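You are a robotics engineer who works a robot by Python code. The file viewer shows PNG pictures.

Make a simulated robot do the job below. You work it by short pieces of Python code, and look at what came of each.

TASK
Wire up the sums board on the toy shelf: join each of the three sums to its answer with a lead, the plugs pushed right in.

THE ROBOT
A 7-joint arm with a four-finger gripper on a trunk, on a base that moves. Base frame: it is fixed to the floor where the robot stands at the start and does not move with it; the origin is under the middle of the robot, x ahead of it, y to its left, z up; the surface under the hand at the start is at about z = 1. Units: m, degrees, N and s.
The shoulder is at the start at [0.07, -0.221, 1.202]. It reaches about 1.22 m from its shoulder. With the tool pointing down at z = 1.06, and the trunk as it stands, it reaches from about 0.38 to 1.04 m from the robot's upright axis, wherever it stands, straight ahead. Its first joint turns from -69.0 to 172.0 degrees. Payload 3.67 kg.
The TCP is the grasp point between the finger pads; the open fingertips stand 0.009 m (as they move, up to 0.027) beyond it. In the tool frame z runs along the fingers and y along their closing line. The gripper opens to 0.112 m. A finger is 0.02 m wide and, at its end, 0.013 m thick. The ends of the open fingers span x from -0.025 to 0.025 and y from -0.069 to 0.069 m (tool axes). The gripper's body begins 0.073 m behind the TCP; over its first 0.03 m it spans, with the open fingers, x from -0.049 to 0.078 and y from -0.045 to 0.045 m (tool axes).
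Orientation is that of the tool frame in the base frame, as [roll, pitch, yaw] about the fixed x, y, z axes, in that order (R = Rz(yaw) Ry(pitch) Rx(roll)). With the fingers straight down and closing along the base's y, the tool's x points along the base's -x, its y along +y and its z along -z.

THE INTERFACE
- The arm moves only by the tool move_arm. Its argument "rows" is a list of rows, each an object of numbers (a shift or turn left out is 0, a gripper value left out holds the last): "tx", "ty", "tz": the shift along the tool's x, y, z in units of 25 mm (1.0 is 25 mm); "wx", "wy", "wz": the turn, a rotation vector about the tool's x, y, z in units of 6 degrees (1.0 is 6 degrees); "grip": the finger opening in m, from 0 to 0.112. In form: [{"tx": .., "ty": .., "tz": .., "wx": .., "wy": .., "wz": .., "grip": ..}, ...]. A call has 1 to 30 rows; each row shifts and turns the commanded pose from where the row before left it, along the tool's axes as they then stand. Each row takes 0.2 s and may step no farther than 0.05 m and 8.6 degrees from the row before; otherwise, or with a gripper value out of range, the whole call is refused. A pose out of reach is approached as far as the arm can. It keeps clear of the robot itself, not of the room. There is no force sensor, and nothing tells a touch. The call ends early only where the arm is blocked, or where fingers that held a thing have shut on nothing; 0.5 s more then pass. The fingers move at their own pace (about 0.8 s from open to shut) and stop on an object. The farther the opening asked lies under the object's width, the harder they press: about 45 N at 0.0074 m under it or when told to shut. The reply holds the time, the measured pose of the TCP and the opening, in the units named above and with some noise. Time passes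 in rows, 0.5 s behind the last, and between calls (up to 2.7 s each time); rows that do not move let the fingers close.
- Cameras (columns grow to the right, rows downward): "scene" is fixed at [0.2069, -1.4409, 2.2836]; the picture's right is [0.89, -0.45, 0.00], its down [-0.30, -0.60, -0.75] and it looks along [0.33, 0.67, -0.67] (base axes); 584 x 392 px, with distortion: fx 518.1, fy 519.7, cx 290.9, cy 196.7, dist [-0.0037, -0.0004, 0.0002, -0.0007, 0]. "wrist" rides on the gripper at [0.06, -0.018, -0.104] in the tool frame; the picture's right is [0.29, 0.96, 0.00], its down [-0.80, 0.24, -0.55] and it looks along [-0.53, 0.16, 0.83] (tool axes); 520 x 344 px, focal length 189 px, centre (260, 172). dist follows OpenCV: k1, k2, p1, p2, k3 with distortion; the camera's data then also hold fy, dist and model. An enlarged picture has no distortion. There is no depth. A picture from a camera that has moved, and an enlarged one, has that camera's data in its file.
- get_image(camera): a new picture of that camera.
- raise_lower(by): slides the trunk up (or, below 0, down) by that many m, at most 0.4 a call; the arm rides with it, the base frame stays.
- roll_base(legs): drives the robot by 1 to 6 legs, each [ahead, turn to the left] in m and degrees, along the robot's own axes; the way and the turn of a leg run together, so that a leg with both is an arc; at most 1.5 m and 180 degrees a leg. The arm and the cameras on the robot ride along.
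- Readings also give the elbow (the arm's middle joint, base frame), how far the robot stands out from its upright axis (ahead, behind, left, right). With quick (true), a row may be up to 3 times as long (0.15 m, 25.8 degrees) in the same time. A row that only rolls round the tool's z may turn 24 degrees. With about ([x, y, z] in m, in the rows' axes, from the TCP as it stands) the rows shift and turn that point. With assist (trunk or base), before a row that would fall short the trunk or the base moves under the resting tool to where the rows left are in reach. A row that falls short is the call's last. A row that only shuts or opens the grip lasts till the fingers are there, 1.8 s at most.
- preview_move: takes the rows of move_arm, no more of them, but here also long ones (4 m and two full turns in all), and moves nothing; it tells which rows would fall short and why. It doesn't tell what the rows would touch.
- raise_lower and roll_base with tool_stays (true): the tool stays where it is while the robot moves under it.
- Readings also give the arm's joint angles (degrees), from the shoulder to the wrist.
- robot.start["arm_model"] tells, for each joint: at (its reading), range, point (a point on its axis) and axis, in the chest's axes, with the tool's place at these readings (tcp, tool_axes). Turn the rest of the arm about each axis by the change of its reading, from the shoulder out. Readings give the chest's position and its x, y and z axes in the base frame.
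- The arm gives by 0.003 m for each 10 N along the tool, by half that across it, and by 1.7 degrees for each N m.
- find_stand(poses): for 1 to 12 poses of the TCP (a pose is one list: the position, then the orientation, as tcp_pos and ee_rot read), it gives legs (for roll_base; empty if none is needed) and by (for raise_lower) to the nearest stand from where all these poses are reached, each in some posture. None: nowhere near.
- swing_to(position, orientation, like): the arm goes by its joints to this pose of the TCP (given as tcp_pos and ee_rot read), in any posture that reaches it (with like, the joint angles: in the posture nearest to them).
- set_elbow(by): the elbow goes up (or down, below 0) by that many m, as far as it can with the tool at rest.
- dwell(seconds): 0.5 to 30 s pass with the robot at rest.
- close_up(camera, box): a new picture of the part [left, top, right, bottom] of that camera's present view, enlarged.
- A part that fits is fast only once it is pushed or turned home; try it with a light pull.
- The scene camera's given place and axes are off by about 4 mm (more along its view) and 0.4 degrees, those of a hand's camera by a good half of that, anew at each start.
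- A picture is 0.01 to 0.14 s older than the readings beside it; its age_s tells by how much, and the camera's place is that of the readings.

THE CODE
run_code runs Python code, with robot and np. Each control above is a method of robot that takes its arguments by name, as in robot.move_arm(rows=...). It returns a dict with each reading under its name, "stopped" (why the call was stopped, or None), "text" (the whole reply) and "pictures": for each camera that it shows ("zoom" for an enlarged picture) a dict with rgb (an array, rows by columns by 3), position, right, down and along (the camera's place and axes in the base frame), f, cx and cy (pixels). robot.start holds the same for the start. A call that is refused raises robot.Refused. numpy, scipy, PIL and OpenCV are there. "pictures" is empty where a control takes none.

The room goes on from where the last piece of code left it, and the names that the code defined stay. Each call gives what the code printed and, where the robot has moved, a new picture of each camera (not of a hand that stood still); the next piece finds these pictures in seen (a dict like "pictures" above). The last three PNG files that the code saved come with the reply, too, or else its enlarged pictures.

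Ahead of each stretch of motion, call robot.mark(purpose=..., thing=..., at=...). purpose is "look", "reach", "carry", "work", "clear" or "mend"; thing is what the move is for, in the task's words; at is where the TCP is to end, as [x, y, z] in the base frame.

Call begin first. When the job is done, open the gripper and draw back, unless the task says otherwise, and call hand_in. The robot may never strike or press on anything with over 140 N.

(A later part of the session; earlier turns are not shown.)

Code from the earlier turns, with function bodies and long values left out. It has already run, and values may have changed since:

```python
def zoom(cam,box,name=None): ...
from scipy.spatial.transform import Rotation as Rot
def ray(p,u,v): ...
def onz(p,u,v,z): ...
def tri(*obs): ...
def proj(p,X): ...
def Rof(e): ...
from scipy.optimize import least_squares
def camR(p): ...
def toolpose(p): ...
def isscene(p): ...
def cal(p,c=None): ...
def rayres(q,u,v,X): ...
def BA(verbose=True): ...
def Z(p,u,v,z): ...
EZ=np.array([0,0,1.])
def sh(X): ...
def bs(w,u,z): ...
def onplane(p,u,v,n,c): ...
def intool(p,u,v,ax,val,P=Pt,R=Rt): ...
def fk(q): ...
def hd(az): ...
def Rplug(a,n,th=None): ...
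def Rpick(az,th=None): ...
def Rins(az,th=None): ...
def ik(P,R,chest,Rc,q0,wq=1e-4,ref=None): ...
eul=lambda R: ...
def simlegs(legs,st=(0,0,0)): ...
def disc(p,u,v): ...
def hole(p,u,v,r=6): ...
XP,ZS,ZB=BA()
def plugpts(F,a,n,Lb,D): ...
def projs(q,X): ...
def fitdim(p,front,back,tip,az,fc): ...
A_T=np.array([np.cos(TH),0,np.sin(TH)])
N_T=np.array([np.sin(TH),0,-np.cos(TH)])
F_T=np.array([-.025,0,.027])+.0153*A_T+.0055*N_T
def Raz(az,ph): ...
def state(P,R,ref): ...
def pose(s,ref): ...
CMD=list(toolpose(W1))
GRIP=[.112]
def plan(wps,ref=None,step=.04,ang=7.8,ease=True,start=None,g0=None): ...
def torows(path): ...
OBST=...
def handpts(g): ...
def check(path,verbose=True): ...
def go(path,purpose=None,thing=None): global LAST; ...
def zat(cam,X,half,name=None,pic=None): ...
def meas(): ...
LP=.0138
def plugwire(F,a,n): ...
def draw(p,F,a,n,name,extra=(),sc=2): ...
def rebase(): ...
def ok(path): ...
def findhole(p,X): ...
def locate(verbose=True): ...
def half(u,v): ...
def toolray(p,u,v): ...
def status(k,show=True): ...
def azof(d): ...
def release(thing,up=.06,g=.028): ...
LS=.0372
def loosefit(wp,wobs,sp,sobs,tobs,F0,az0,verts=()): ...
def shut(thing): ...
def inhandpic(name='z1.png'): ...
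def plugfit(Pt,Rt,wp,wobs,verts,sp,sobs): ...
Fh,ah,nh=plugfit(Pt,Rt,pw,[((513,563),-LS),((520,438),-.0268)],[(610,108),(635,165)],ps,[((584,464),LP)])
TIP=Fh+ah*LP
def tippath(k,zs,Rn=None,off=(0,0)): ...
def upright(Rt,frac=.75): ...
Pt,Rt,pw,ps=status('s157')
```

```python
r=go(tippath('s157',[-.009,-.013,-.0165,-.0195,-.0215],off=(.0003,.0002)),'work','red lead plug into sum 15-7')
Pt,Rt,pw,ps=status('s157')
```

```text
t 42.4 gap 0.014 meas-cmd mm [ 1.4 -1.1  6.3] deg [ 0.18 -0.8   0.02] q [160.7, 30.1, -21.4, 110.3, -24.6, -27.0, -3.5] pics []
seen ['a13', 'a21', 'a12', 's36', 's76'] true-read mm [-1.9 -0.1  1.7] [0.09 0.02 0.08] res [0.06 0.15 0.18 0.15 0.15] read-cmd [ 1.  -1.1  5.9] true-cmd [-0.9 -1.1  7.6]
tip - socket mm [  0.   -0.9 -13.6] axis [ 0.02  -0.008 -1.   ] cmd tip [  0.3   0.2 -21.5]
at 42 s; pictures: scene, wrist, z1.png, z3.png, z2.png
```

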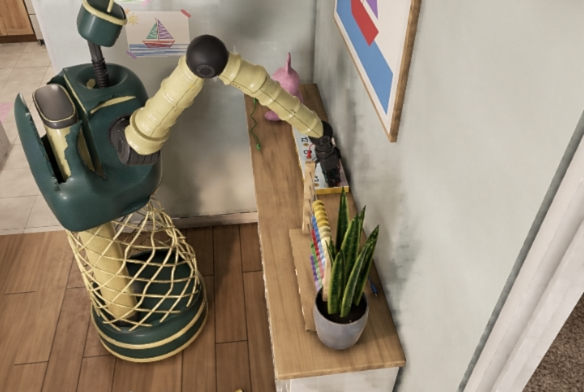

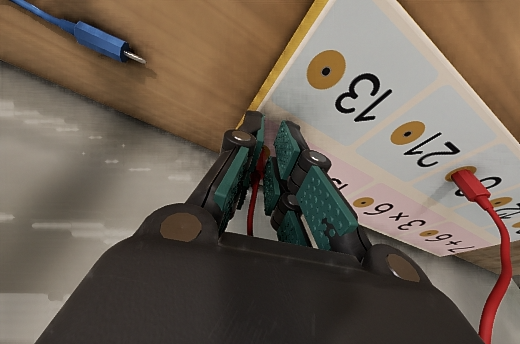

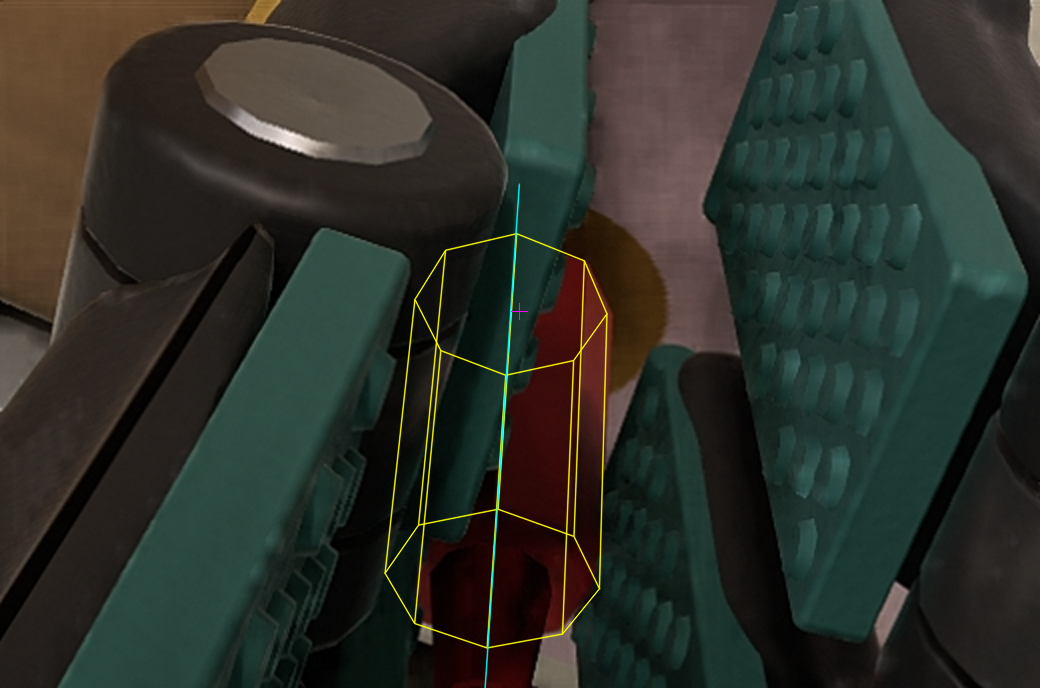

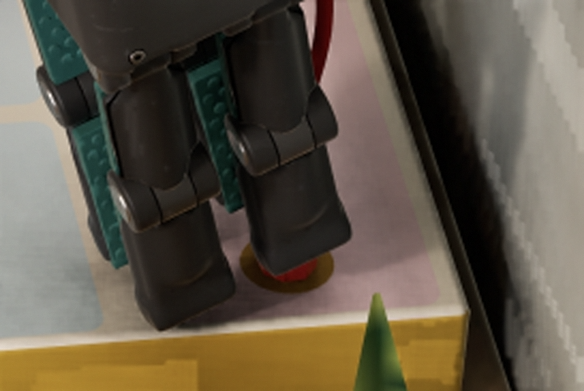

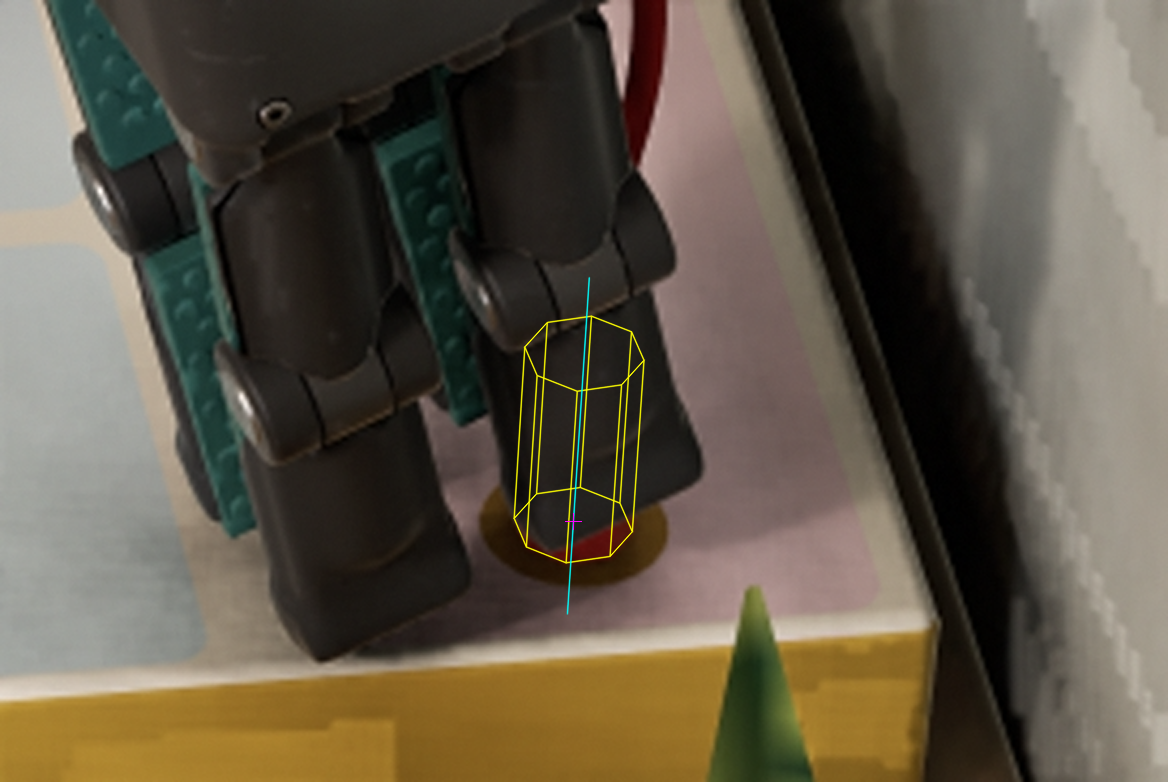

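```python
r=go(tippath('s157',[-.018,-.0145,-.012],off=(.0001,-.0004)),'work','red lead plug in sum 15-7, light pull')
Pt,Rt,pw,ps=status('s157')
FBl=bs(1.0421,.0354,1.006)
a1=zat('wrist',FBl-hd(94.5)*.01,60);Pm,Rm=toolpose(a1)
def rd(X): return Pm+Rm@Rt.T@(X-Pt)
draw(a1,rd(FBl),hd(94.5),EZ,'z1.png')
a2=zat('wrist',XP['a8']+EZ*.01,43);draw(a2,rd(XP['a8']),-EZ,hd(135),'z3.png')
```

```text
t 43.2 gap 0.014 meas-cmd mm [ 2.  -0.7 -2.9] deg [0.16 0.02 0.07] q [161.0, 30.2, -21.4, 110.2, -24.4, -27.9, -3.8] pics []
seen ['a13', 'a21', 'a12', 's36', 's76'] true-read mm [-2.1 -0.2  2. ] [ 0.05 -0.03  0.07] res [0.03 0.15 0.09 0.12 0.15] read-cmd [ 1.9 -0.4 -4.2] true-cmd [-0.2 -0.6 -2.2]
tip - socket mm [ -0.   -0.8 -14.2] axis [ 0.009 -0.005 -1.   ] cmd tip [  0.1  -0.4 -12. ]
at 43 s; pictures: scene, wrist, z2.png, z1.png, z3.png
```

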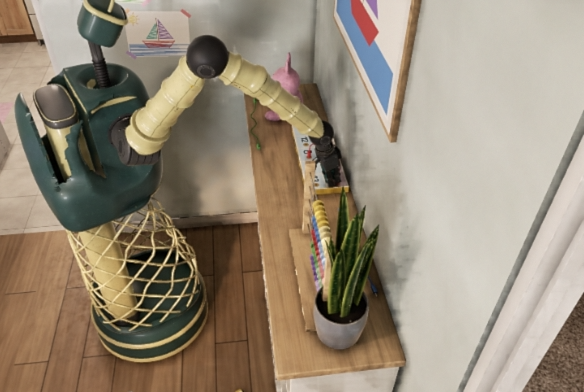

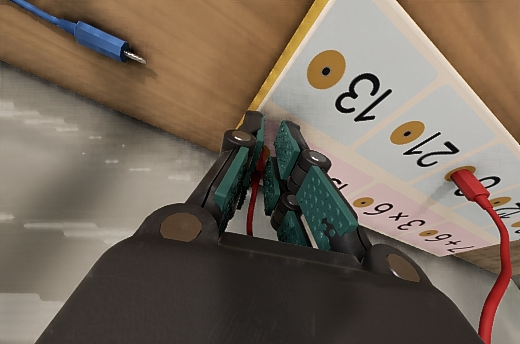

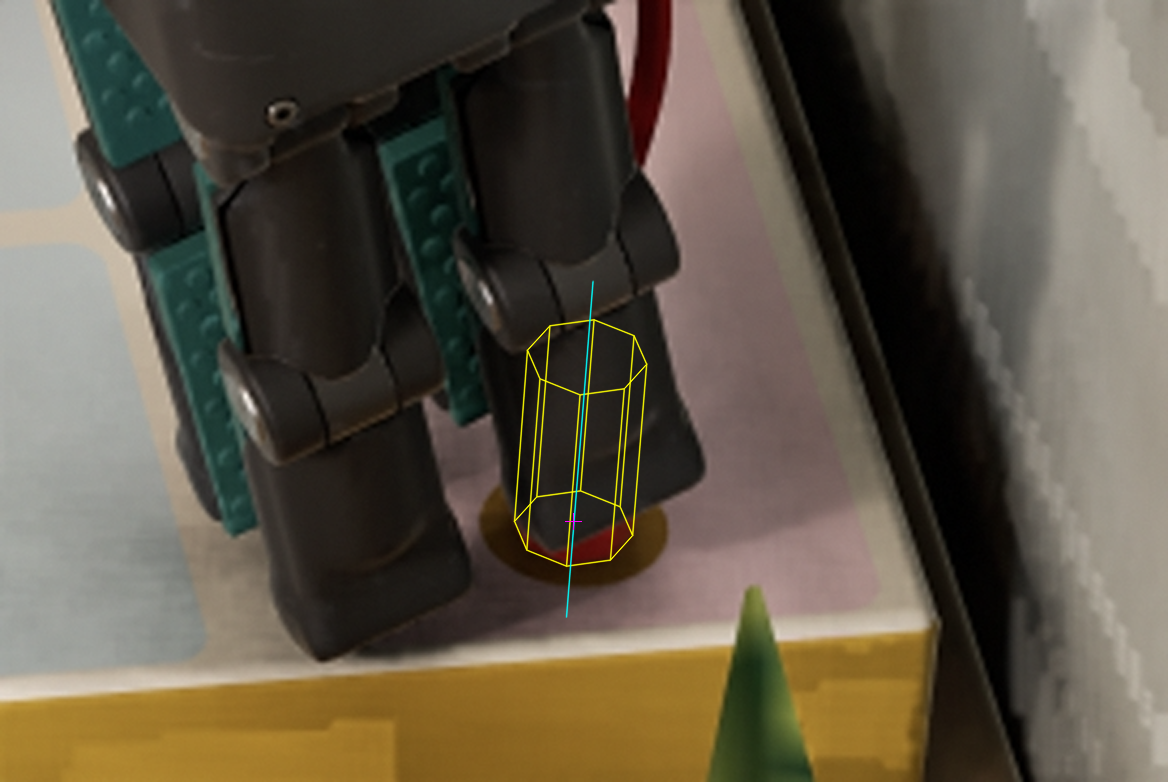

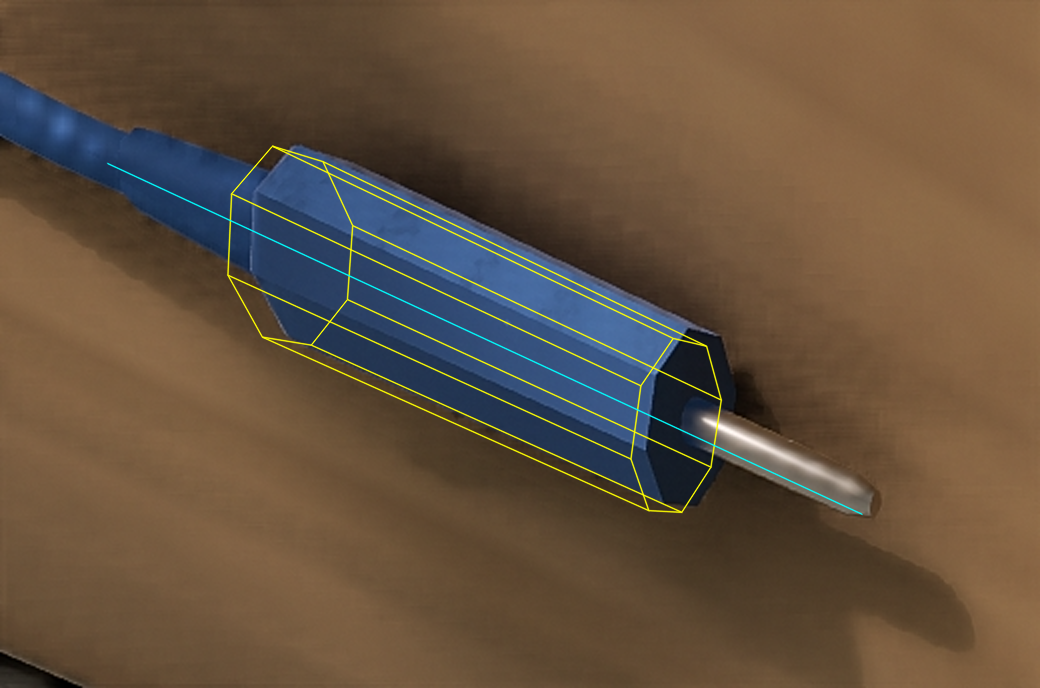

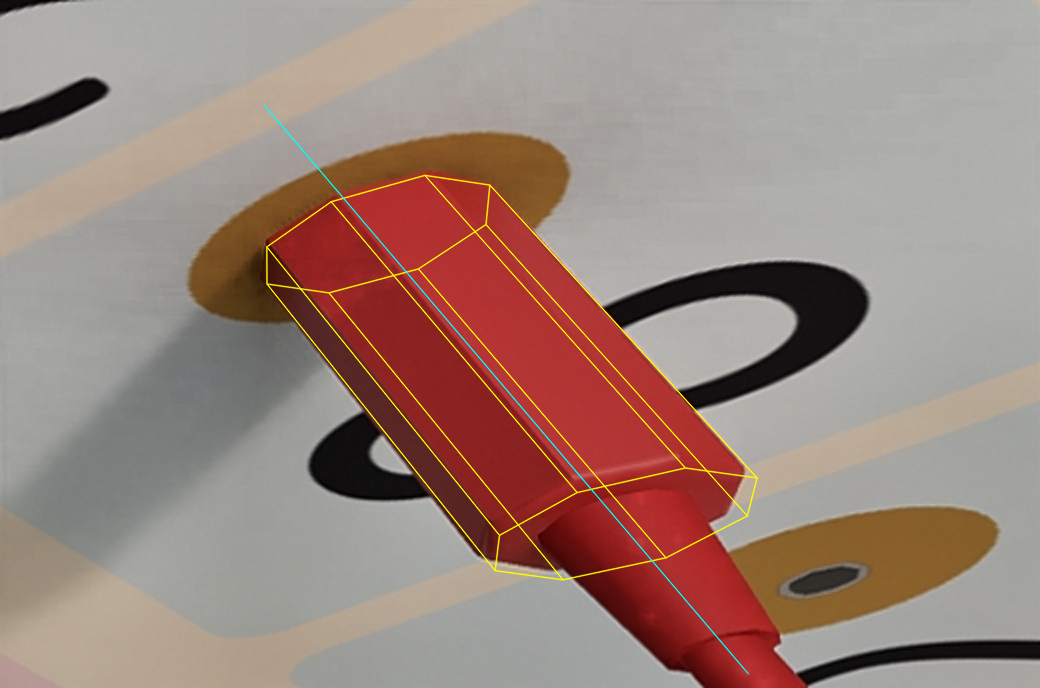

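```python
FBl=bs(1.0413,.036,1.006);azBl=94.8
F_V=np.array([-.036,0,.021])
OBST['ps157']=([1.044,.145,1],[1.06,.161,1.075])
s=state(*CMD,F_V);h=sh(hd(s[3]))
p1=plan([[s[0]+h[0]*.03,s[1]+h[1]*.03,s[2]+.045,s[3],s[4],.028],[1.0413,.036,1.06,274.8,0,.036],[1.0413,.036,1.006,274.8,0,.032]],ref=F_V,step=.08,ang=20,ease=False)
ok(p1)
for azi in(320,340,360):
    p2=plan([[1.03,.045,1.05,277,3],[.85,.17,1.09,290,25],[.81,.45,1.10,(290+azi)/2,60],[.971,.49,1.055,azi,90]],ref=F_V,step=.08,ang=15,ease=False,start=p1[-1][:2],g0=0)
    print(azi);ok(p1+p2)
print('green')
p3=plan([[.85,.4,1.2,240,25],[.779,.434,1.006,275,74]],step=.1,ang=20,ease=False)
ok(p3)
```

```text
6 rows; clear {'shelf': (0.003, 5), 'board': (0.053, 0), 'abacus': (-0.024, 5), 'abbase': (0.051, 5), 'wall': (0.02, 5), 'frame': (0.086, 4), 'ps157': (0.028, 0)} 
 q end [163.  52. -17.  95. -49. -57. -78.] min [163.  28. -25.  95. -49. -62. -78.] max [170.  52. -17. 112. -20. -33. -13.] err 0.0
every row is in reach
320
16 rows; clear {'shelf': (0.003, 5), 'board': (0.035, 15), 'abacus': (-0.024, 5), 'abbase': (0.051, 5), 'wall': (0.02, 5), 'frame': (0.086, 4), 'bear': (-0.013, 15), 'feet': (0.008, 15), 'ps157': (0.028, 0)} 
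 q end [137. -23.   8. 114. -90. -78. -19.] min [137. -23. -25.  95. -90. -78. -78.] max [170.  52.  20. 134. -20. -33. -13.] err 0.0
every row is in reach
340
17 rows; clear {'shelf': (0.003, 5), 'board': (0.035, 16), 'abacus': (-0.024, 5), 'abbase': (0.051, 5), 'wall': (0.02, 5), 'frame': (0.086, 4), 'bear': (0.039, 16), 'feet': (0.037, 16), 'ps157': (0.028, 0)} 
 q end [ 140.  -23.    6.  125. -114.  -73.   -5.] min [ 140.  -23.  -25.   95. -114.  -73.  -79.] max [170.  52.  20. 134. -20. -33.  -5.] err 0.0
every row is in reach
360
17 rows; clear {'shelf': (0.003, 5), 'board': (0.035, 16), 'abacus': (-0.024, 5), 'abbase': (0.051, 5), 'wall': (0.02, 5), 'frame': (0.086, 4), 'bear': (0.081, 15), 'feet': (0.088, 15), 'ps157': (0.028, 0)} 
 q end [ 140.  -22.    0.  133. -142.  -76.   10.] min [ 140.  -22.  -25.   95. -142.  -76.  -78.] max [170.  52.  19. 138. -20. -33.  10.] err 0.0
every row is in reach
green
8 rows; clear {'shelf': (0.003, 7), 'board': (0.066, 0), 'wall': (0.085, 0), 'frame': (0.107, 1), 'bear': (-0.001, 6), 'feet': (0.013, 7), 'pa8': (0.082, 1), 'ps157': (0.054, 0)} 
 q end [135. -14.  19. 113. -47. -91. -12.] min [135. -14. -18. 108. -47. -91. -25.] max [167.  24.  19. 113. -17. -37. -10.] err 0.0
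every row is in reach
at 43 s; pictures: scene, wrist
```

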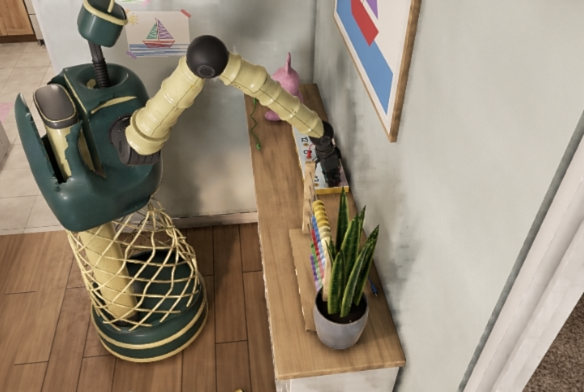

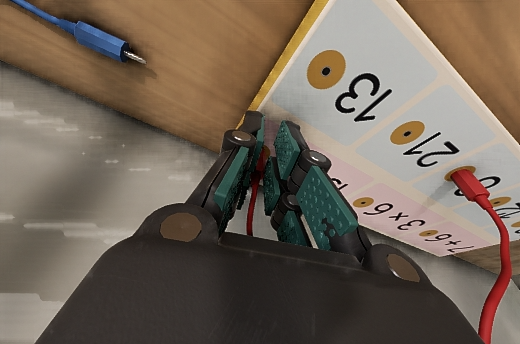

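```python
def release(thing,up=.05,back=.03,g=.028):
    s=state(*CMD,F_T);h=hd(s[3]);P,R=CMD
    path=[(P,R,g)]+[(P+EZ*up*a+h*back*b,R,g) for a,b in((.15,.05),(.5,.35),(.85,.8),(1,1))]
    return go(path,'clear',thing)
release('red lead plug in sum 15-7')
path=plan([[1.036,.036,1.085,274.8,0,.036]],ref=F_V)
b=check(path)
if b['abacus'][0]>.02 and ok(path):
    r=go(path,'reach','blue lead plug');meas();print(sh(r['elbow']))
    check(plan([[1.0413,.036,1.006,274.8,0,.032]],ref=F_V))
    e2=zoom('scene',[260,100,400,240],'z3.png')
```

```text
t 44.8 gap 0.0273 meas-cmd mm [ 0.   0.  -1.2] deg [0.26 0.05 0.1 ] q [168.0, 28.2, -23.6, 112.8, -23.7, -31.9, -4.6] pics []
13 rows; clear {'shelf': (0.082, 12), 'board': (0.056, 2), 'abacus': (0.018, 12), 'abbase': (0.084, 12), 'wall': (0.025, 12), 'frame': (0.078, 12), 'ps157': (0.031, 0)} 
 q end [169.  48. -18.  95. -45. -62. -80.] min [168.  29. -24.  95. -45. -62. -80.] max [170.  48. -18. 112. -25. -33.  -7.] err 0.0
at 45 s; pictures: scene, wrist
```

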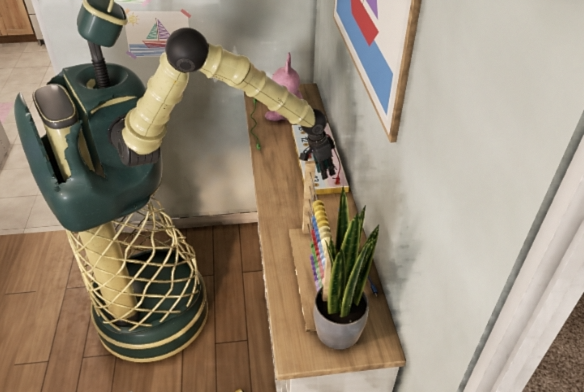

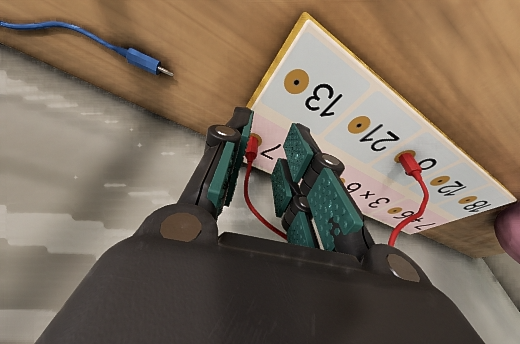

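```python
e1=zoom('scene',[280,110,380,200],'z1.png')
path=plan([[1.036,.038,1.105,274.8,0,.036]],ref=F_V)
b=check(path)
if b['abacus'][0]>.03 and ok(path):
    r=go(path,'reach','blue lead plug');meas();print(sh(r['elbow']))
    check(plan([[1.0413,.036,1.006,274.8,0,.032]],ref=F_V))
    e2=zoom('scene',[260,100,400,240],'z3.png')
```

```text
13 rows; clear {'shelf': (0.09, 0), 'board': (0.058, 0), 'abacus': (0.035, 12), 'abbase': (0.101, 10), 'wall': (0.025, 12), 'frame': (0.06, 12), 'ps157': (0.032, 0)} 
 q end [169.  46. -18.  94. -43. -63. -81.] min [168.  29. -24.  94. -43. -63. -81.] max [170.  46. -18. 112. -25. -33.  -7.] err 0.0
13 rows; clear {'shelf': (0.09, 0), 'board': (0.058, 0), 'abacus': (0.035, 12), 'abbase': (0.101, 10), 'wall': (0.025, 12), 'frame': (0.06, 12), 'ps157': (0.032, 0)} 
 q end [169.  46. -18.  94. -43. -63. -81.] min [168.  29. -24.  94. -43. -63. -81.] max [170.  46. -18. 112. -25. -33.  -7.] err 0.0
every row is in reach
t 48.2 gap 0.0368 meas-cmd mm [ 1.4 -1.6 -1.4] deg [0.29 0.13 0.23] q [165.9, 40.7, -22.6, 93.6, -34.5, -59.2, -87.7] pics []
meas-cmd mm [ 0.8 -2.2 -0.9] deg [0.29 0.11 0.25] state [  1.0384   0.0156   1.085  275.046   -0.2999]
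[ 0.6125 -0.0352  1.5662]
5 rows; clear {'shelf': (0.003, 4), 'board': (0.1, 4), 'abacus': (-0.004, 4), 'abbase': (0.051, 4), 'wall': (0.02, 4), 'frame': (0.07, 0), 'ps157': (0.101, 4)} 
 q end [159.  44. -22.  95. -37. -50. -86.] min [159.  41. -23.  94. -37. -58. -87.] max [165.  44. -22.  95. -35. -50. -86.] err 0.0
at 48 s; pictures: scene, wrist, z1.png, z3.png
```

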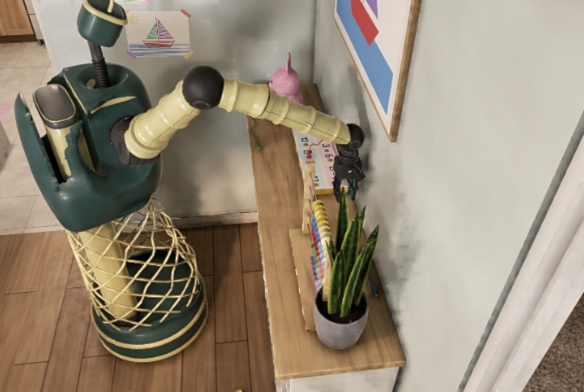

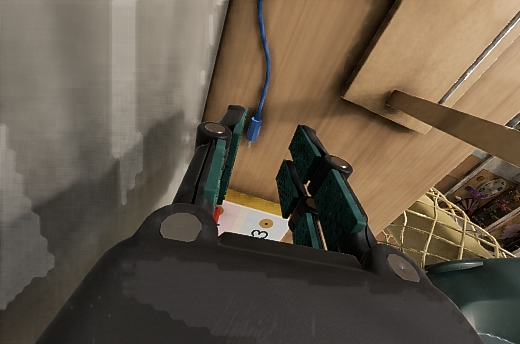

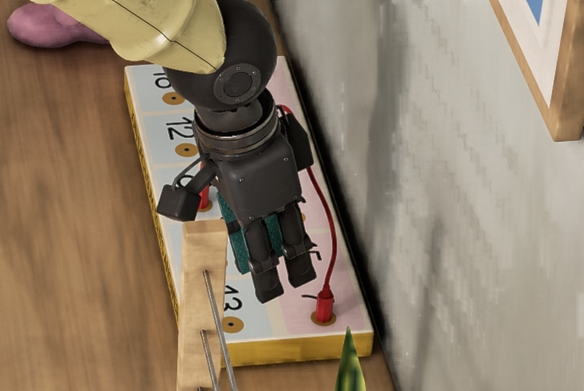

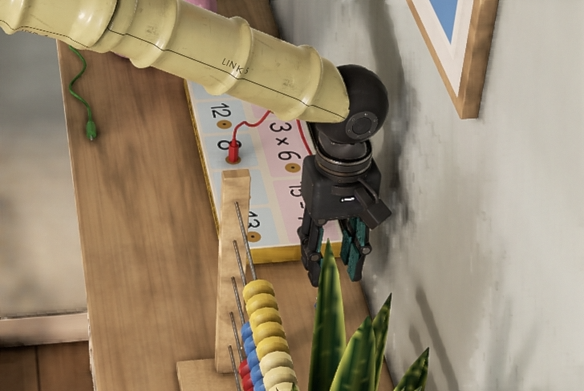

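```python
robot.mark(purpose='reach',thing='blue lead plug',at=[float(v) for v in CMD[0]])
LAST=robot.set_elbow(by=0.032);print(LAST['text']);print(sh(LAST['elbow']))
Pt,Rt=locate()
check(plan([[1.0413,.036,1.006,274.8,0,.032]],ref=F_V))
a1=zat('wrist',FBl-hd(94.5)*.01,43);Pm,Rm=toolpose(a1)
draw(a1,rd(FBl),hd(azBl),EZ,'z1.png',extra=[Pm+Rm@CMD[1].T@(FBl+hd(azBl)*LP-CMD[0])])
```

```text
clock: 49.3
tcp_pos: [0.9792, -0.3509, 1.1243]
ee_rot: [179.9, 0.3, -104.7]
finger_gap: 0.0368
joint angles: [161.2, 32.8, -28.7, 93.6, -20.9, -54.8, -97.5]
elbow: [0.6068, -0.1872, 1.5957]
trunk travel left (down, up): [-0.65, 0.19]
robot x, y, heading: [0.3227, 0.3136, 4.9]
stands out: [0.666, 0.28, 0.3, 0.805]
chest position: [0.3229, 0.3115, 1.2031]
chest axes: [[0.9966, 0.0828, -0.0001], [-0.0828, 0.9966, 0.001], [0.0001, -0.001, 1.0]]
[0.6344 0.0286 1.5957]
seen ['a13'] true-read mm [1.2 0.8 0.2] [ 0.01 -0.01 -0.01] res [0.03] read-cmd [ 0.6 -2.5 -1.1] true-cmd [ 1.8 -1.8 -0.9]
5 rows; clear {'shelf': (0.003, 4), 'board': (0.1, 4), 'abacus': (0.017, 4), 'abbase': (0.051, 4), 'wall': (0.02, 4), 'frame': (0.066, 0), 'ps157': (0.101, 4)} 
 q end [154.  36. -27.  95. -22. -46. -96.] min [154.  33. -29.  94. -22. -53. -97.] max [160.  36. -27.  95. -21. -46. -96.] err 0.0
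at 49 s; pictures: scene, wrist, z1.png
```

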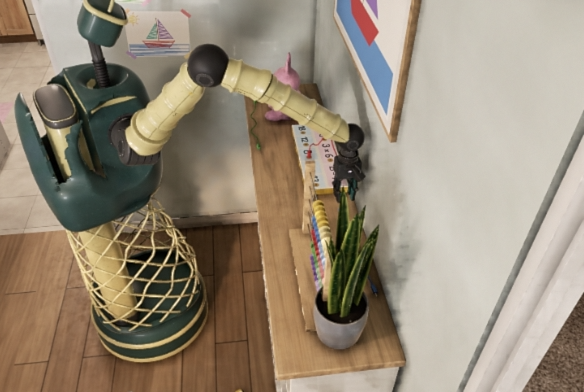

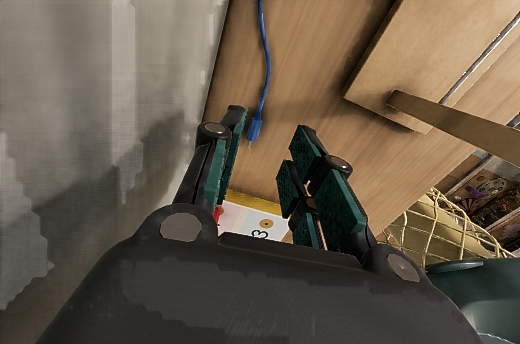

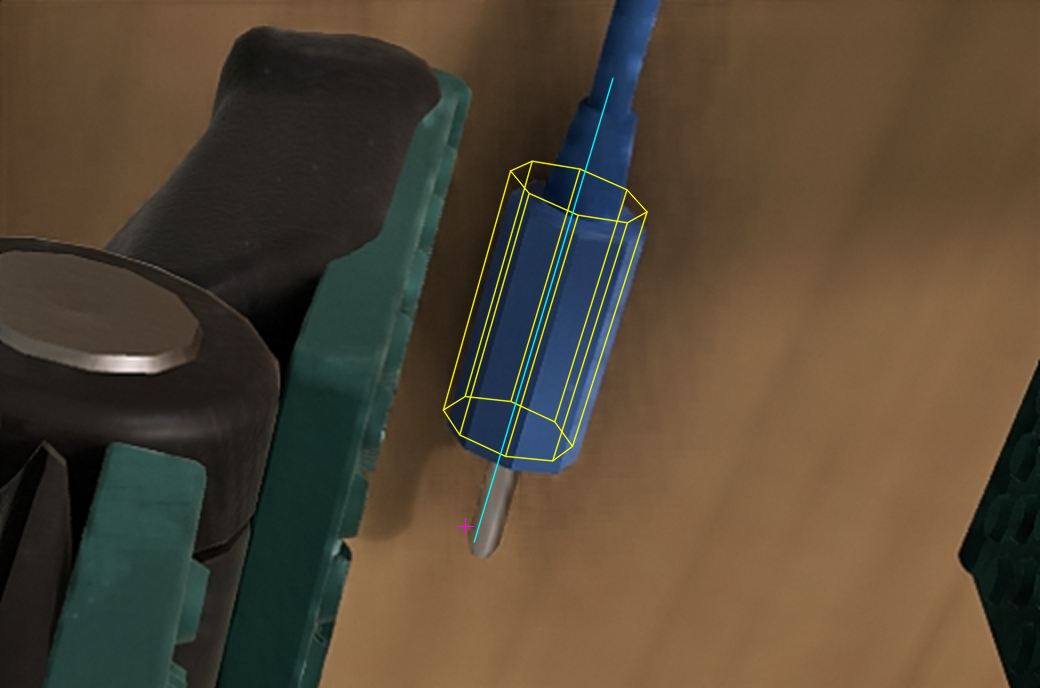

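```python
CMD[0],CMD[1]=Pt,Rt;LB=.0255
FBl=bs(1.0405,.0372,1.006)
path=plan([[1.0405,.0372,1.03,274.8,0,.032],[1.0405,.0372,1.0063,274.8,0,.03]],ref=F_V,step=.03)
r=go(path,'reach','blue lead plug');Pm,Rm=meas();print(sh(r['elbow']))
a1=zat('wrist',FBl-hd(94.5)*.015,43)
draw(a1,Pm+Rm@F_V,-Rm[:,0],-Rm[:,2],'z1.png',extra=[Pm+Rm@[x,.015,.027] for x in(-.025,-.005)])
e2=zoom('scene',[280,120,400,240],'z3.png')
```

```text
t 51.1 gap 0.0287 meas-cmd mm [ 0.2  1.  -0.1] deg [-0.    0.   -0.27] q [154.4, 36.0, -27.4, 95.6, -22.4, -45.9, -95.8] pics []
meas-cmd mm [-0.6  0.8  0.3] deg [ 0.04 -0.   -0.25] state [  1.0417   0.0176   0.9875 274.5528  -0.039 ]
[0.6734 0.0232 1.5596]
at 51 s; pictures: scene, wrist, z1.png, z3.png
```

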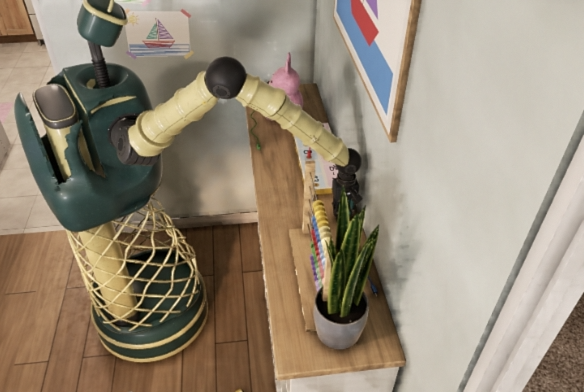

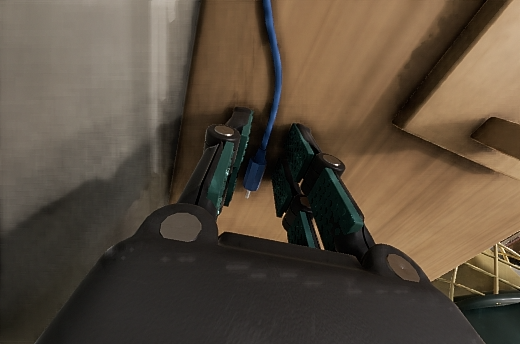

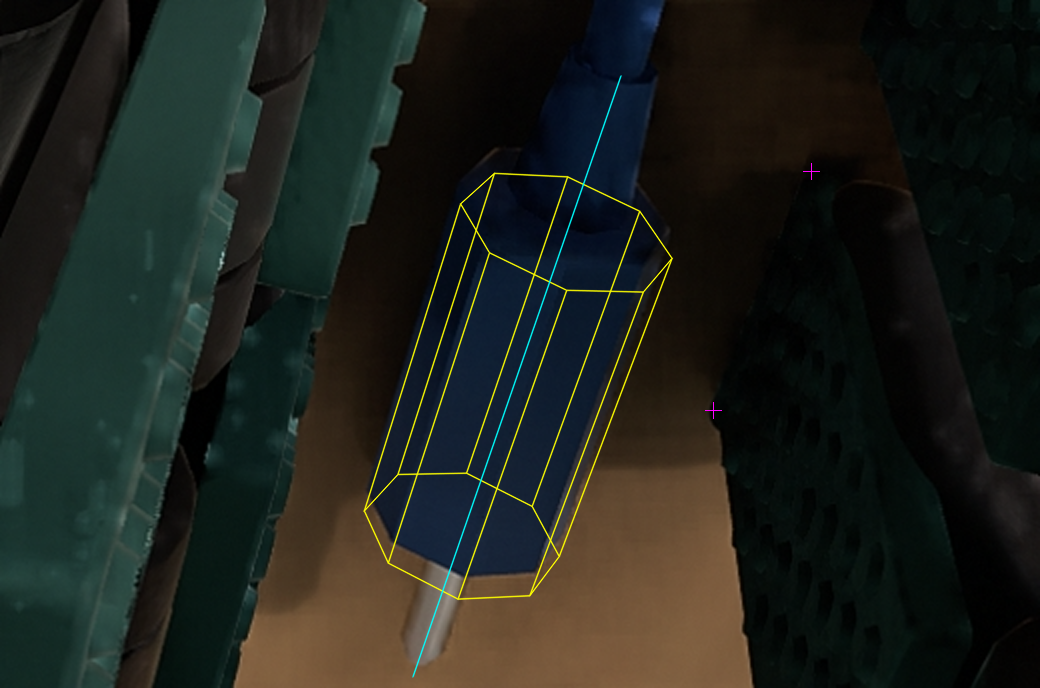

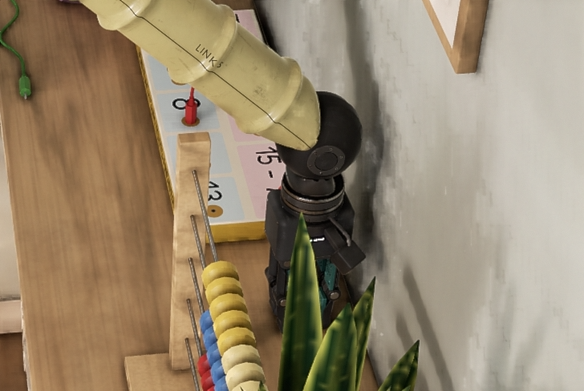

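```python
r=go([(CMD[0],CMD[1],0.)],'reach','blue lead plug');Pm,Rm=meas()
F_V=np.array([-.034,0,.021])
a1=zat('wrist',Pm+Rm@(F_V+[.01,0,0]),43);a1b=dict(a1);a1b['rgb']=(255*(a1['rgb']/255.)**.55).astype(np.uint8)
draw(a1b,Pm+Rm@F_V,-Rm[:,0],-Rm[:,2],'z1.png')
def tract(path,B,back,Lc=.335):
    B=np.array(B);out=[];prev=None
    for p,r,g in path:
        H=sh(p+r@back)
        for X in (np.linspace(prev,H,8) if prev is not None else [H]):
            reach=np.sqrt(Lc**2-(X[2]-1.006)**2);d=X[:2]-B;n=np.linalg.norm(d)
            if n>reach: B=B+d/n*(n-reach)
        prev=H;out.append(np.r_[H,B,np.degrees(np.arctan2(d[1],d[0]))])
    return np.array(out)
wps=[[1.03,.05,1.05,276,2],[.90,.11,1.08,282,12],[.765,.21,1.08,292,30],[.745,.38,1.08,312,58],[.81,.505,1.085,335,80],[.971,.49,1.055,348,90]]
path=plan(wps,ref=F_V,step=.038)
print(tract(path,[1.075,-.315],F_V+[.026,0,0]).round(3));ok(path)
```

```text
t 51.9 gap 0.0139 meas-cmd mm [ 0.3  2.6 -1.6] deg [ 0.09  0.11 -0.17] q [154.4, 36.0, -27.3, 95.6, -22.4, -45.9, -95.8] pics []
meas-cmd mm [-1.6  1.1 -0.2] deg [ 0.02  0.03 -0.14] state [  1.0407   0.0179   0.9869 274.6553  -0.0219]
[[  1.042   0.012   1.019   1.075  -0.315  95.792]
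 [  1.037   0.02    1.043   1.075  -0.311  96.544]
 [  1.014   0.037   1.064   1.071  -0.288 100.049]
 [  0.981   0.051   1.074   1.066  -0.266 104.965]
 [  0.948   0.064   1.081   1.059  -0.243 109.793]
 [  0.915   0.08    1.085   1.048  -0.218 114.128]
 [  0.884   0.098   1.086   1.035  -0.19  117.705]
 [  0.852   0.115   1.088   1.019  -0.163 120.992]
 [  0.821   0.134   1.089   1.002  -0.135 123.731]
 [  0.794   0.157   1.091   0.982  -0.107 125.511]
 [  0.774   0.186   1.093   0.961  -0.078 125.318]
 [  0.767   0.22    1.095   0.943  -0.051 122.942]
 [  0.762   0.255   1.097   0.926  -0.023 120.452]
 [  0.759   0.29    1.099   0.91    0.006 117.99 ]
 [  0.756   0.326   1.1     0.895   0.036 115.583]
 [  0.754   0.362   1.102   0.881   0.067 113.213]
 [  0.757   0.399   1.103   0.869   0.098 110.396]
 [  0.766   0.435   1.106   0.858   0.129 106.774]
 [  0.781   0.47    1.108   0.851   0.159 102.679]
 [  0.801   0.497   1.11    0.847   0.182  98.239]
 [  0.833   0.504   1.109   0.846   0.185  92.456]
 [  0.87    0.503   1.103   0.846   0.185  85.737]
 [  0.907   0.5     1.096   0.846   0.185  79.18 ]
 [  0.939   0.496   1.088   0.846   0.185  73.404]
 [  0.96    0.492   1.083   0.847   0.187  69.62 ]
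 [  0.971   0.49    1.081   0.847   0.188  67.74 ]]
26 rows; clear {'shelf': (0.016, 0), 'board': (0.033, 25), 'abacus': (0.025, 0), 'abbase': (0.068, 0), 'wall': (0.022, 0), 'frame': (0.101, 2), 'bear': (0.059, 23), 'feet': (0.055, 23), 'ps157': (0.087, 3)} 
 q end [ 139.  -21.    5.  128. -125.  -75.    0.] min [ 139.  -23.  -31.   96. -125.  -75.  -96.] max [169.  35.  27. 144. -22. -26.   0.] err 0.0
would fall short: row 13 (row 13: the arm would meet the robot's body; short by 0.03 m and 5.0 degrees; another posture of the arm reaches the last pose; with assist the robot looks for a place from which the rows are in reach)
at 52 s; pictures: scene, wrist, z1.png
```

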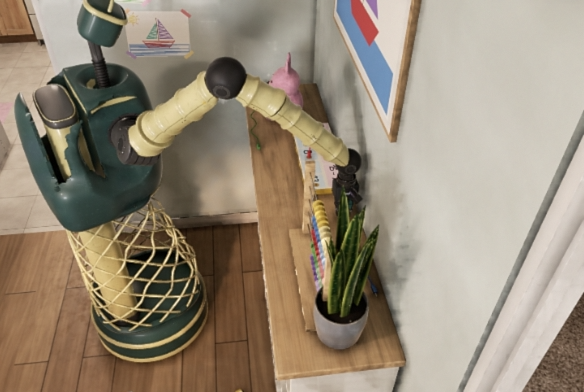

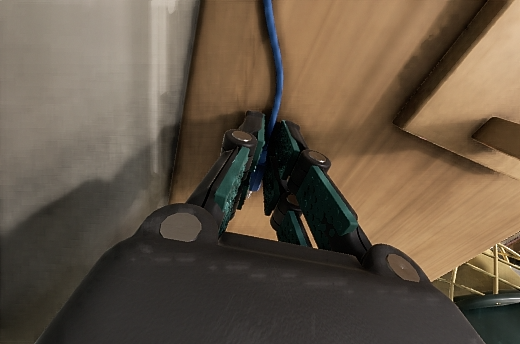

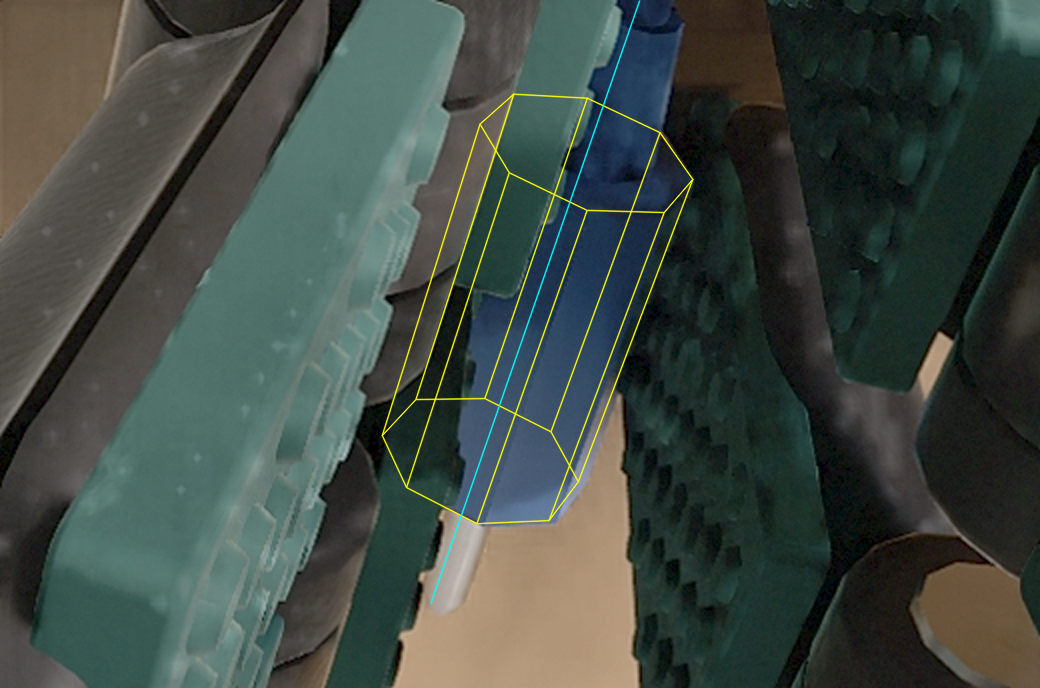

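```python
OBST['redarch']=([.96,.14,1],[1.09,.34,1.21])
cands=[[[1.033,.05,1.05,276,1],[.935,.135,1.085,277,8],[.84,.225,1.08,279,22],[.775,.32,1.08,287,38],[.77,.43,1.08,307,58],[.83,.515,1.085,332,78],[.971,.49,1.055,348,90]],
[[1.033,.05,1.05,276,1],[.935,.135,1.085,277,8],[.845,.225,1.07,275,25],[.785,.32,1.06,278,45],[.775,.43,1.07,300,65],[.83,.515,1.08,330,80],[.971,.49,1.055,348,90]]]
paths=[]
for wps in cands:
    path=plan(wps,ref=F_V,step=.038);paths.append(path)
    print(tract(path,[1.075,-.315],F_V+[.026,0,0])[6:22].round(3));ok(path)
```

```text
[[  0.91    0.134   1.089   1.035  -0.165 112.656]
 [  0.884   0.159   1.089   1.022  -0.135 115.191]
 [  0.858   0.184   1.089   1.007  -0.104 117.2  ]
 [  0.835   0.212   1.09    0.99   -0.073 118.565]
 [  0.812   0.239   1.092   0.973  -0.042 119.761]
 [  0.792   0.268   1.094   0.955  -0.011 120.292]
 [  0.781   0.301   1.096   0.938   0.019 119.045]
 [  0.779   0.336   1.098   0.923   0.048 116.388]
 [  0.779   0.369   1.1     0.91    0.075 114.038]
 [  0.778   0.399   1.101   0.899   0.101 112.017]
 [  0.779   0.427   1.102   0.889   0.126 110.209]
 [  0.785   0.455   1.105   0.881   0.15  107.496]
 [  0.798   0.482   1.107   0.875   0.172 104.033]
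 [  0.815   0.503   1.109   0.872   0.19  100.178]
 [  0.837   0.513   1.11    0.871   0.196  96.008]
 [  0.872   0.512   1.106   0.871   0.196  89.819]]
26 rows; clear {'shelf': (0.016, 0), 'board': (0.033, 25), 'abacus': (0.024, 0), 'abbase': (0.069, 0), 'wall': (0.021, 0), 'frame': (0.096, 2), 'bear': (0.048, 22), 'feet': (0.049, 23), 'ps157': (0.073, 3), 'redarch': (-0.014, 5)} 
 q end [ 139.  -21.    5.  128. -125.  -75.    1.] min [ 139.  -23.  -28.   96. -125.  -75.  -96.] max [165.  35.  25. 136. -22. -38.   1.] err 0.0
every row is in reach
[[  0.914   0.132   1.088   1.037  -0.169 112.215]
 [  0.889   0.156   1.086   1.024  -0.14  114.642]
 [  0.865   0.18    1.083   1.01   -0.111 116.564]
 [  0.843   0.207   1.081   0.995  -0.081 117.825]
 [  0.822   0.235   1.079   0.979  -0.052 118.787]
 [  0.802   0.263   1.078   0.962  -0.022 119.286]
 [  0.789   0.295   1.078   0.946   0.008 118.689]
 [  0.784   0.329   1.081   0.931   0.037 116.64 ]
 [  0.782   0.36    1.085   0.918   0.064 114.654]
 [  0.781   0.387   1.089   0.907   0.088 112.908]
 [  0.78    0.413   1.093   0.898   0.111 111.288]
 [  0.782   0.439   1.096   0.89    0.134 109.379]
 [  0.79    0.465   1.099   0.882   0.157 106.633]
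 [  0.803   0.488   1.102   0.877   0.176 103.442]
 [  0.819   0.506   1.105   0.874   0.191  99.996]
 [  0.839   0.513   1.106   0.874   0.195  96.216]]
27 rows; clear {'shelf': (0.016, 0), 'board': (0.033, 26), 'abacus': (0.024, 0), 'abbase': (0.069, 0), 'wall': (0.021, 0), 'frame': (0.095, 2), 'bear': (0.048, 23), 'feet': (0.048, 23), 'ps157': (0.073, 3), 'redarch': (-0.011, 5)} 
 q end [ 139.  -21.    5.  128. -125.  -75.    0.] min [ 139.  -23.  -28.   96. -125.  -75.  -96.] max [164.  36.  25. 132. -22. -39.   0.] err 0.0
every row is in reach
at 52 s; pictures: scene, wrist
```

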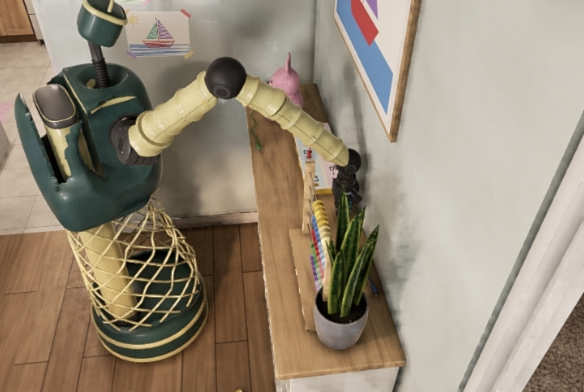

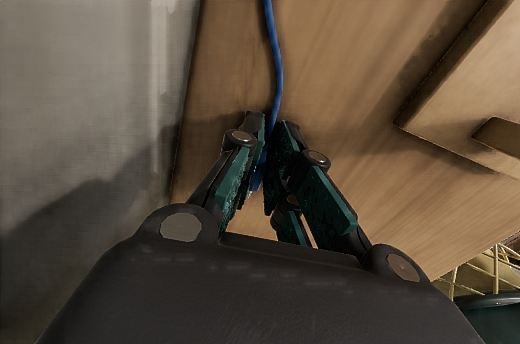

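```python
OBST['redarch']=([1.02,.14,1],[1.09,.34,1.21]);OBST['redarch2']=([.955,.24,1],[1.09,.34,1.21])
cands=[[[1.035,.05,1.05,276,1],[.965,.135,1.10,275,8],[.86,.24,1.12,272,25],[.72,.31,1.10,270,48],[.69,.41,1.08,285,66],[.78,.52,1.085,318,80],[.971,.49,1.055,348,90]],
[[1.035,.05,1.06,276,1],[.975,.125,1.17,275,10],[.87,.21,1.21,272,30],[.75,.27,1.21,270,52],[.725,.39,1.17,287,70],[.80,.51,1.11,320,82],[.971,.49,1.055,348,90]],
[[1.035,.05,1.10,276,1],[1.0,.09,1.28,275,15],[.92,.12,1.36,272,35],[.81,.19,1.36,270,55],[.78,.38,1.22,287,72],[.83,.50,1.11,322,82],[.971,.49,1.055,348,90]]]
paths=[]
for wps in cands:
    path=plan(wps,ref=F_V,step=.042);paths.append(path)
    print(tract(path,[1.075,-.315],F_V+[.026,0,0],.335 if wps[2][2]<1.3 else .385)[6:24].round(3));ok(path)
```

```text
[[  0.92    0.162   1.12    1.031  -0.132 110.654]
 [  0.892   0.19    1.127   1.016  -0.097 113.386]
 [  0.862   0.216   1.131   1.     -0.063 116.454]
 [  0.827   0.235   1.131   0.984  -0.033 120.42 ]
 [  0.789   0.25    1.129   0.967  -0.006 124.679]
 [  0.752   0.266   1.125   0.947   0.021 128.315]
 [  0.722   0.29    1.12    0.924   0.049 129.934]
 [  0.706   0.325   1.113   0.902   0.075 128.151]
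 [  0.697   0.359   1.107   0.884   0.1   125.73 ]
 [  0.693   0.392   1.104   0.868   0.124 123.049]
 [  0.697   0.426   1.105   0.854   0.146 119.309]
 [  0.712   0.459   1.106   0.844   0.167 114.284]
 [  0.734   0.487   1.108   0.837   0.186 108.859]
 [  0.759   0.509   1.11    0.833   0.199 103.492]
 [  0.786   0.517   1.111   0.832   0.202  98.426]
 [  0.819   0.518   1.108   0.832   0.202  92.466]
 [  0.86    0.516   1.102   0.832   0.202  85.019]
 [  0.901   0.51    1.095   0.832   0.202  77.49 ]]
27 rows; clear {'shelf': (0.017, 0), 'board': (0.033, 26), 'abacus': (0.025, 0), 'abbase': (0.069, 0), 'wall': (0.021, 0), 'frame': (0.089, 2), 'bear': (0.043, 23), 'feet': (0.043, 23), 'ps157': (0.063, 3), 'redarch': (0.007, 4), 'redarch2': (0.021, 7)} 
 q end [ 139.  -21.    5.  128. -125.  -75.    0.] min [ 139.  -23.  -27.   96. -125.  -81.  -96.] max [167.  35.  30. 136. -22. -45.   0.] err 0.0
every row is in reach
[[  0.953   0.123   1.192   1.04   -0.142 108.006]
 [  0.926   0.147   1.207   1.025  -0.102 111.732]
 [  0.896   0.17    1.219   1.007  -0.063 115.624]
 [  0.863   0.192   1.224   0.989  -0.029 119.717]
 [  0.826   0.209   1.226   0.97    0.001 124.643]
 [  0.789   0.225   1.228   0.948   0.03  129.258]
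 [  0.755   0.246   1.23    0.922   0.06  131.843]
 [  0.741   0.281   1.228   0.9     0.086 129.228]
 [  0.733   0.318   1.217   0.884   0.107 125.568]
 [  0.729   0.355   1.204   0.871   0.126 121.933]
 [  0.728   0.392   1.191   0.86    0.146 118.211]
 [  0.737   0.429   1.178   0.851   0.165 113.367]
 [  0.753   0.463   1.165   0.844   0.183 108.132]
 [  0.773   0.491   1.153   0.841   0.197 103.053]
 [  0.795   0.506   1.14    0.84    0.202  98.3  ]
 [  0.823   0.508   1.126   0.84    0.202  93.212]
 [  0.86    0.508   1.112   0.84    0.202  86.181]
 [  0.9     0.504   1.1     0.84    0.202  78.673]]
27 rows; clear {'shelf': (0.017, 0), 'board': (0.033, 26), 'abacus': (0.024, 0), 'abbase': (0.069, 0), 'wall': (0.021, 0), 'frame': (0.057, 4), 'bear': (0.048, 23), 'feet': (0.047, 24), 'ps157': (0.084, 3), 'redarch': (0.027, 5), 'redarch2': (0.063, 8)} 
 q end [ 139.  -21.    5.  128. -125.  -75.    0.] min [ 139.  -23.  -28.   95. -125.  -80.  -96.] max [170.  35.  28. 131. -22. -47.   0.] err 1.142
would fall short: row 11, 12, 13, 14, 15, 16, 17, 18, 19 (row 11: the arm would meet the robot's body; short by 0.01 m and 1.0 degrees; another posture of the arm reaches the last pose; with assist the robot looks for a place from which the rows are in reach)
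[[  1.015   0.054   1.247   1.064  -0.242  99.508]
 [  1.003   0.064   1.284   1.056  -0.197 101.394]
 [  0.985   0.073   1.319   1.043  -0.143 104.89 ]
 [  0.961   0.082   1.35    1.022  -0.079 110.642]
 [  0.93    0.094   1.373   0.988  -0.008 119.28 ]
 [  0.895   0.112   1.377   0.96    0.031 129.026]
 [  0.859   0.131   1.379   0.929   0.063 136.187]
 [  0.827   0.154   1.38    0.895   0.094 139.197]
 [  0.806   0.186   1.38    0.868   0.121 133.297]
 [  0.797   0.222   1.366   0.868   0.121 124.946]
 [  0.791   0.255   1.344   0.868   0.121 119.75 ]
 [  0.787   0.286   1.319   0.868   0.121 116.041]
 [  0.784   0.316   1.293   0.868   0.121 113.133]
 [  0.783   0.347   1.266   0.868   0.121 110.671]
 [  0.783   0.378   1.24    0.868   0.121 108.379]
 [  0.787   0.411   1.217   0.868   0.121 105.636]
 [  0.795   0.444   1.193   0.868   0.121 102.678]
 [  0.806   0.471   1.172   0.866   0.129  99.951]]
31 rows; clear {'shelf': (0.018, 0), 'board': (0.033, 30), 'abacus': (0.023, 0), 'abbase': (0.069, 0), 'wall': (0.021, 0), 'frame': (0.02, 4), 'bear': (0.052, 27), 'feet': (0.05, 28), 'ps157': (0.104, 0), 'redarch': (0.069, 3)} 
 q end [ 139.  -21.    5.  128. -125.  -75.    1.] min [ 139.  -23.  -32.   95. -125.  -90.  -97.] max [170.  36.  24. 130. -21. -47.   1.] err 2.664
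would fall short: row 13, 14, 15, 16, 17, 18, 19, 20, 21, 22, 23, 24, 25, 26, 27 (row 13: the arm would meet the robot's body; short by 0.022 m and 3.0 degrees; another posture of the arm reaches the last pose; with assist the robot looks for a place from which the rows are in reach)
at 52 s; pictures: scene, wrist
```

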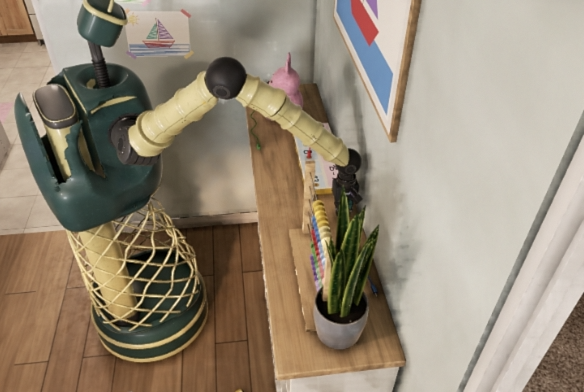

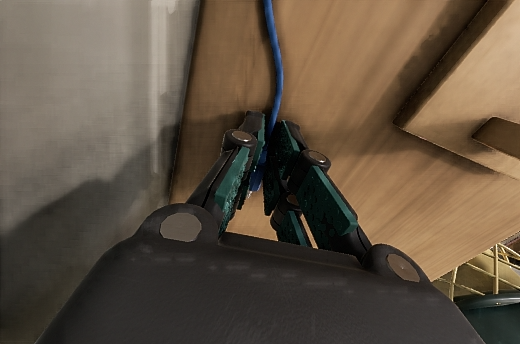

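```python
path=plan([[1.035,.05,1.05,276,1],[.962,.133,1.10,275,8],[.86,.24,1.12,272,25]],ref=F_V,step=.036)
if ok(path):
    r=go(path,'carry','blue lead plug to answer 18');meas()
    e2=zoom('scene',[240,110,400,260],'z3.png')
```

```text
12 rows; clear {'shelf': (0.015, 0), 'board': (0.063, 4), 'abacus': (0.024, 0), 'abbase': (0.069, 0), 'wall': (0.021, 0), 'frame': (0.09, 2), 'ps157': (0.064, 4), 'redarch': (0.012, 5), 'redarch2': (0.015, 8)} 
 q end [164.   0. -17. 124. -28. -47. -63.] min [155.   0. -28.  95. -29. -49. -96.] max [164.  36. -17. 124. -22. -44. -63.] err 0.0
every row is in reach
t 54.9 gap 0.0139 meas-cmd mm [ 0.2 -0.3 -0.7] deg [-0.1   0.09  0.09] q [162.3, -5.6, -20.8, 124.4, -19.9, -44.3, -71.5] pics []
meas-cmd mm [-0.5  2.1 -0.6] deg [-0.05  0.07  0.16] state [  0.8604   0.2171   1.1098 272.1632  25.0501]
at 55 s; pictures: scene, wrist, z3.png
```

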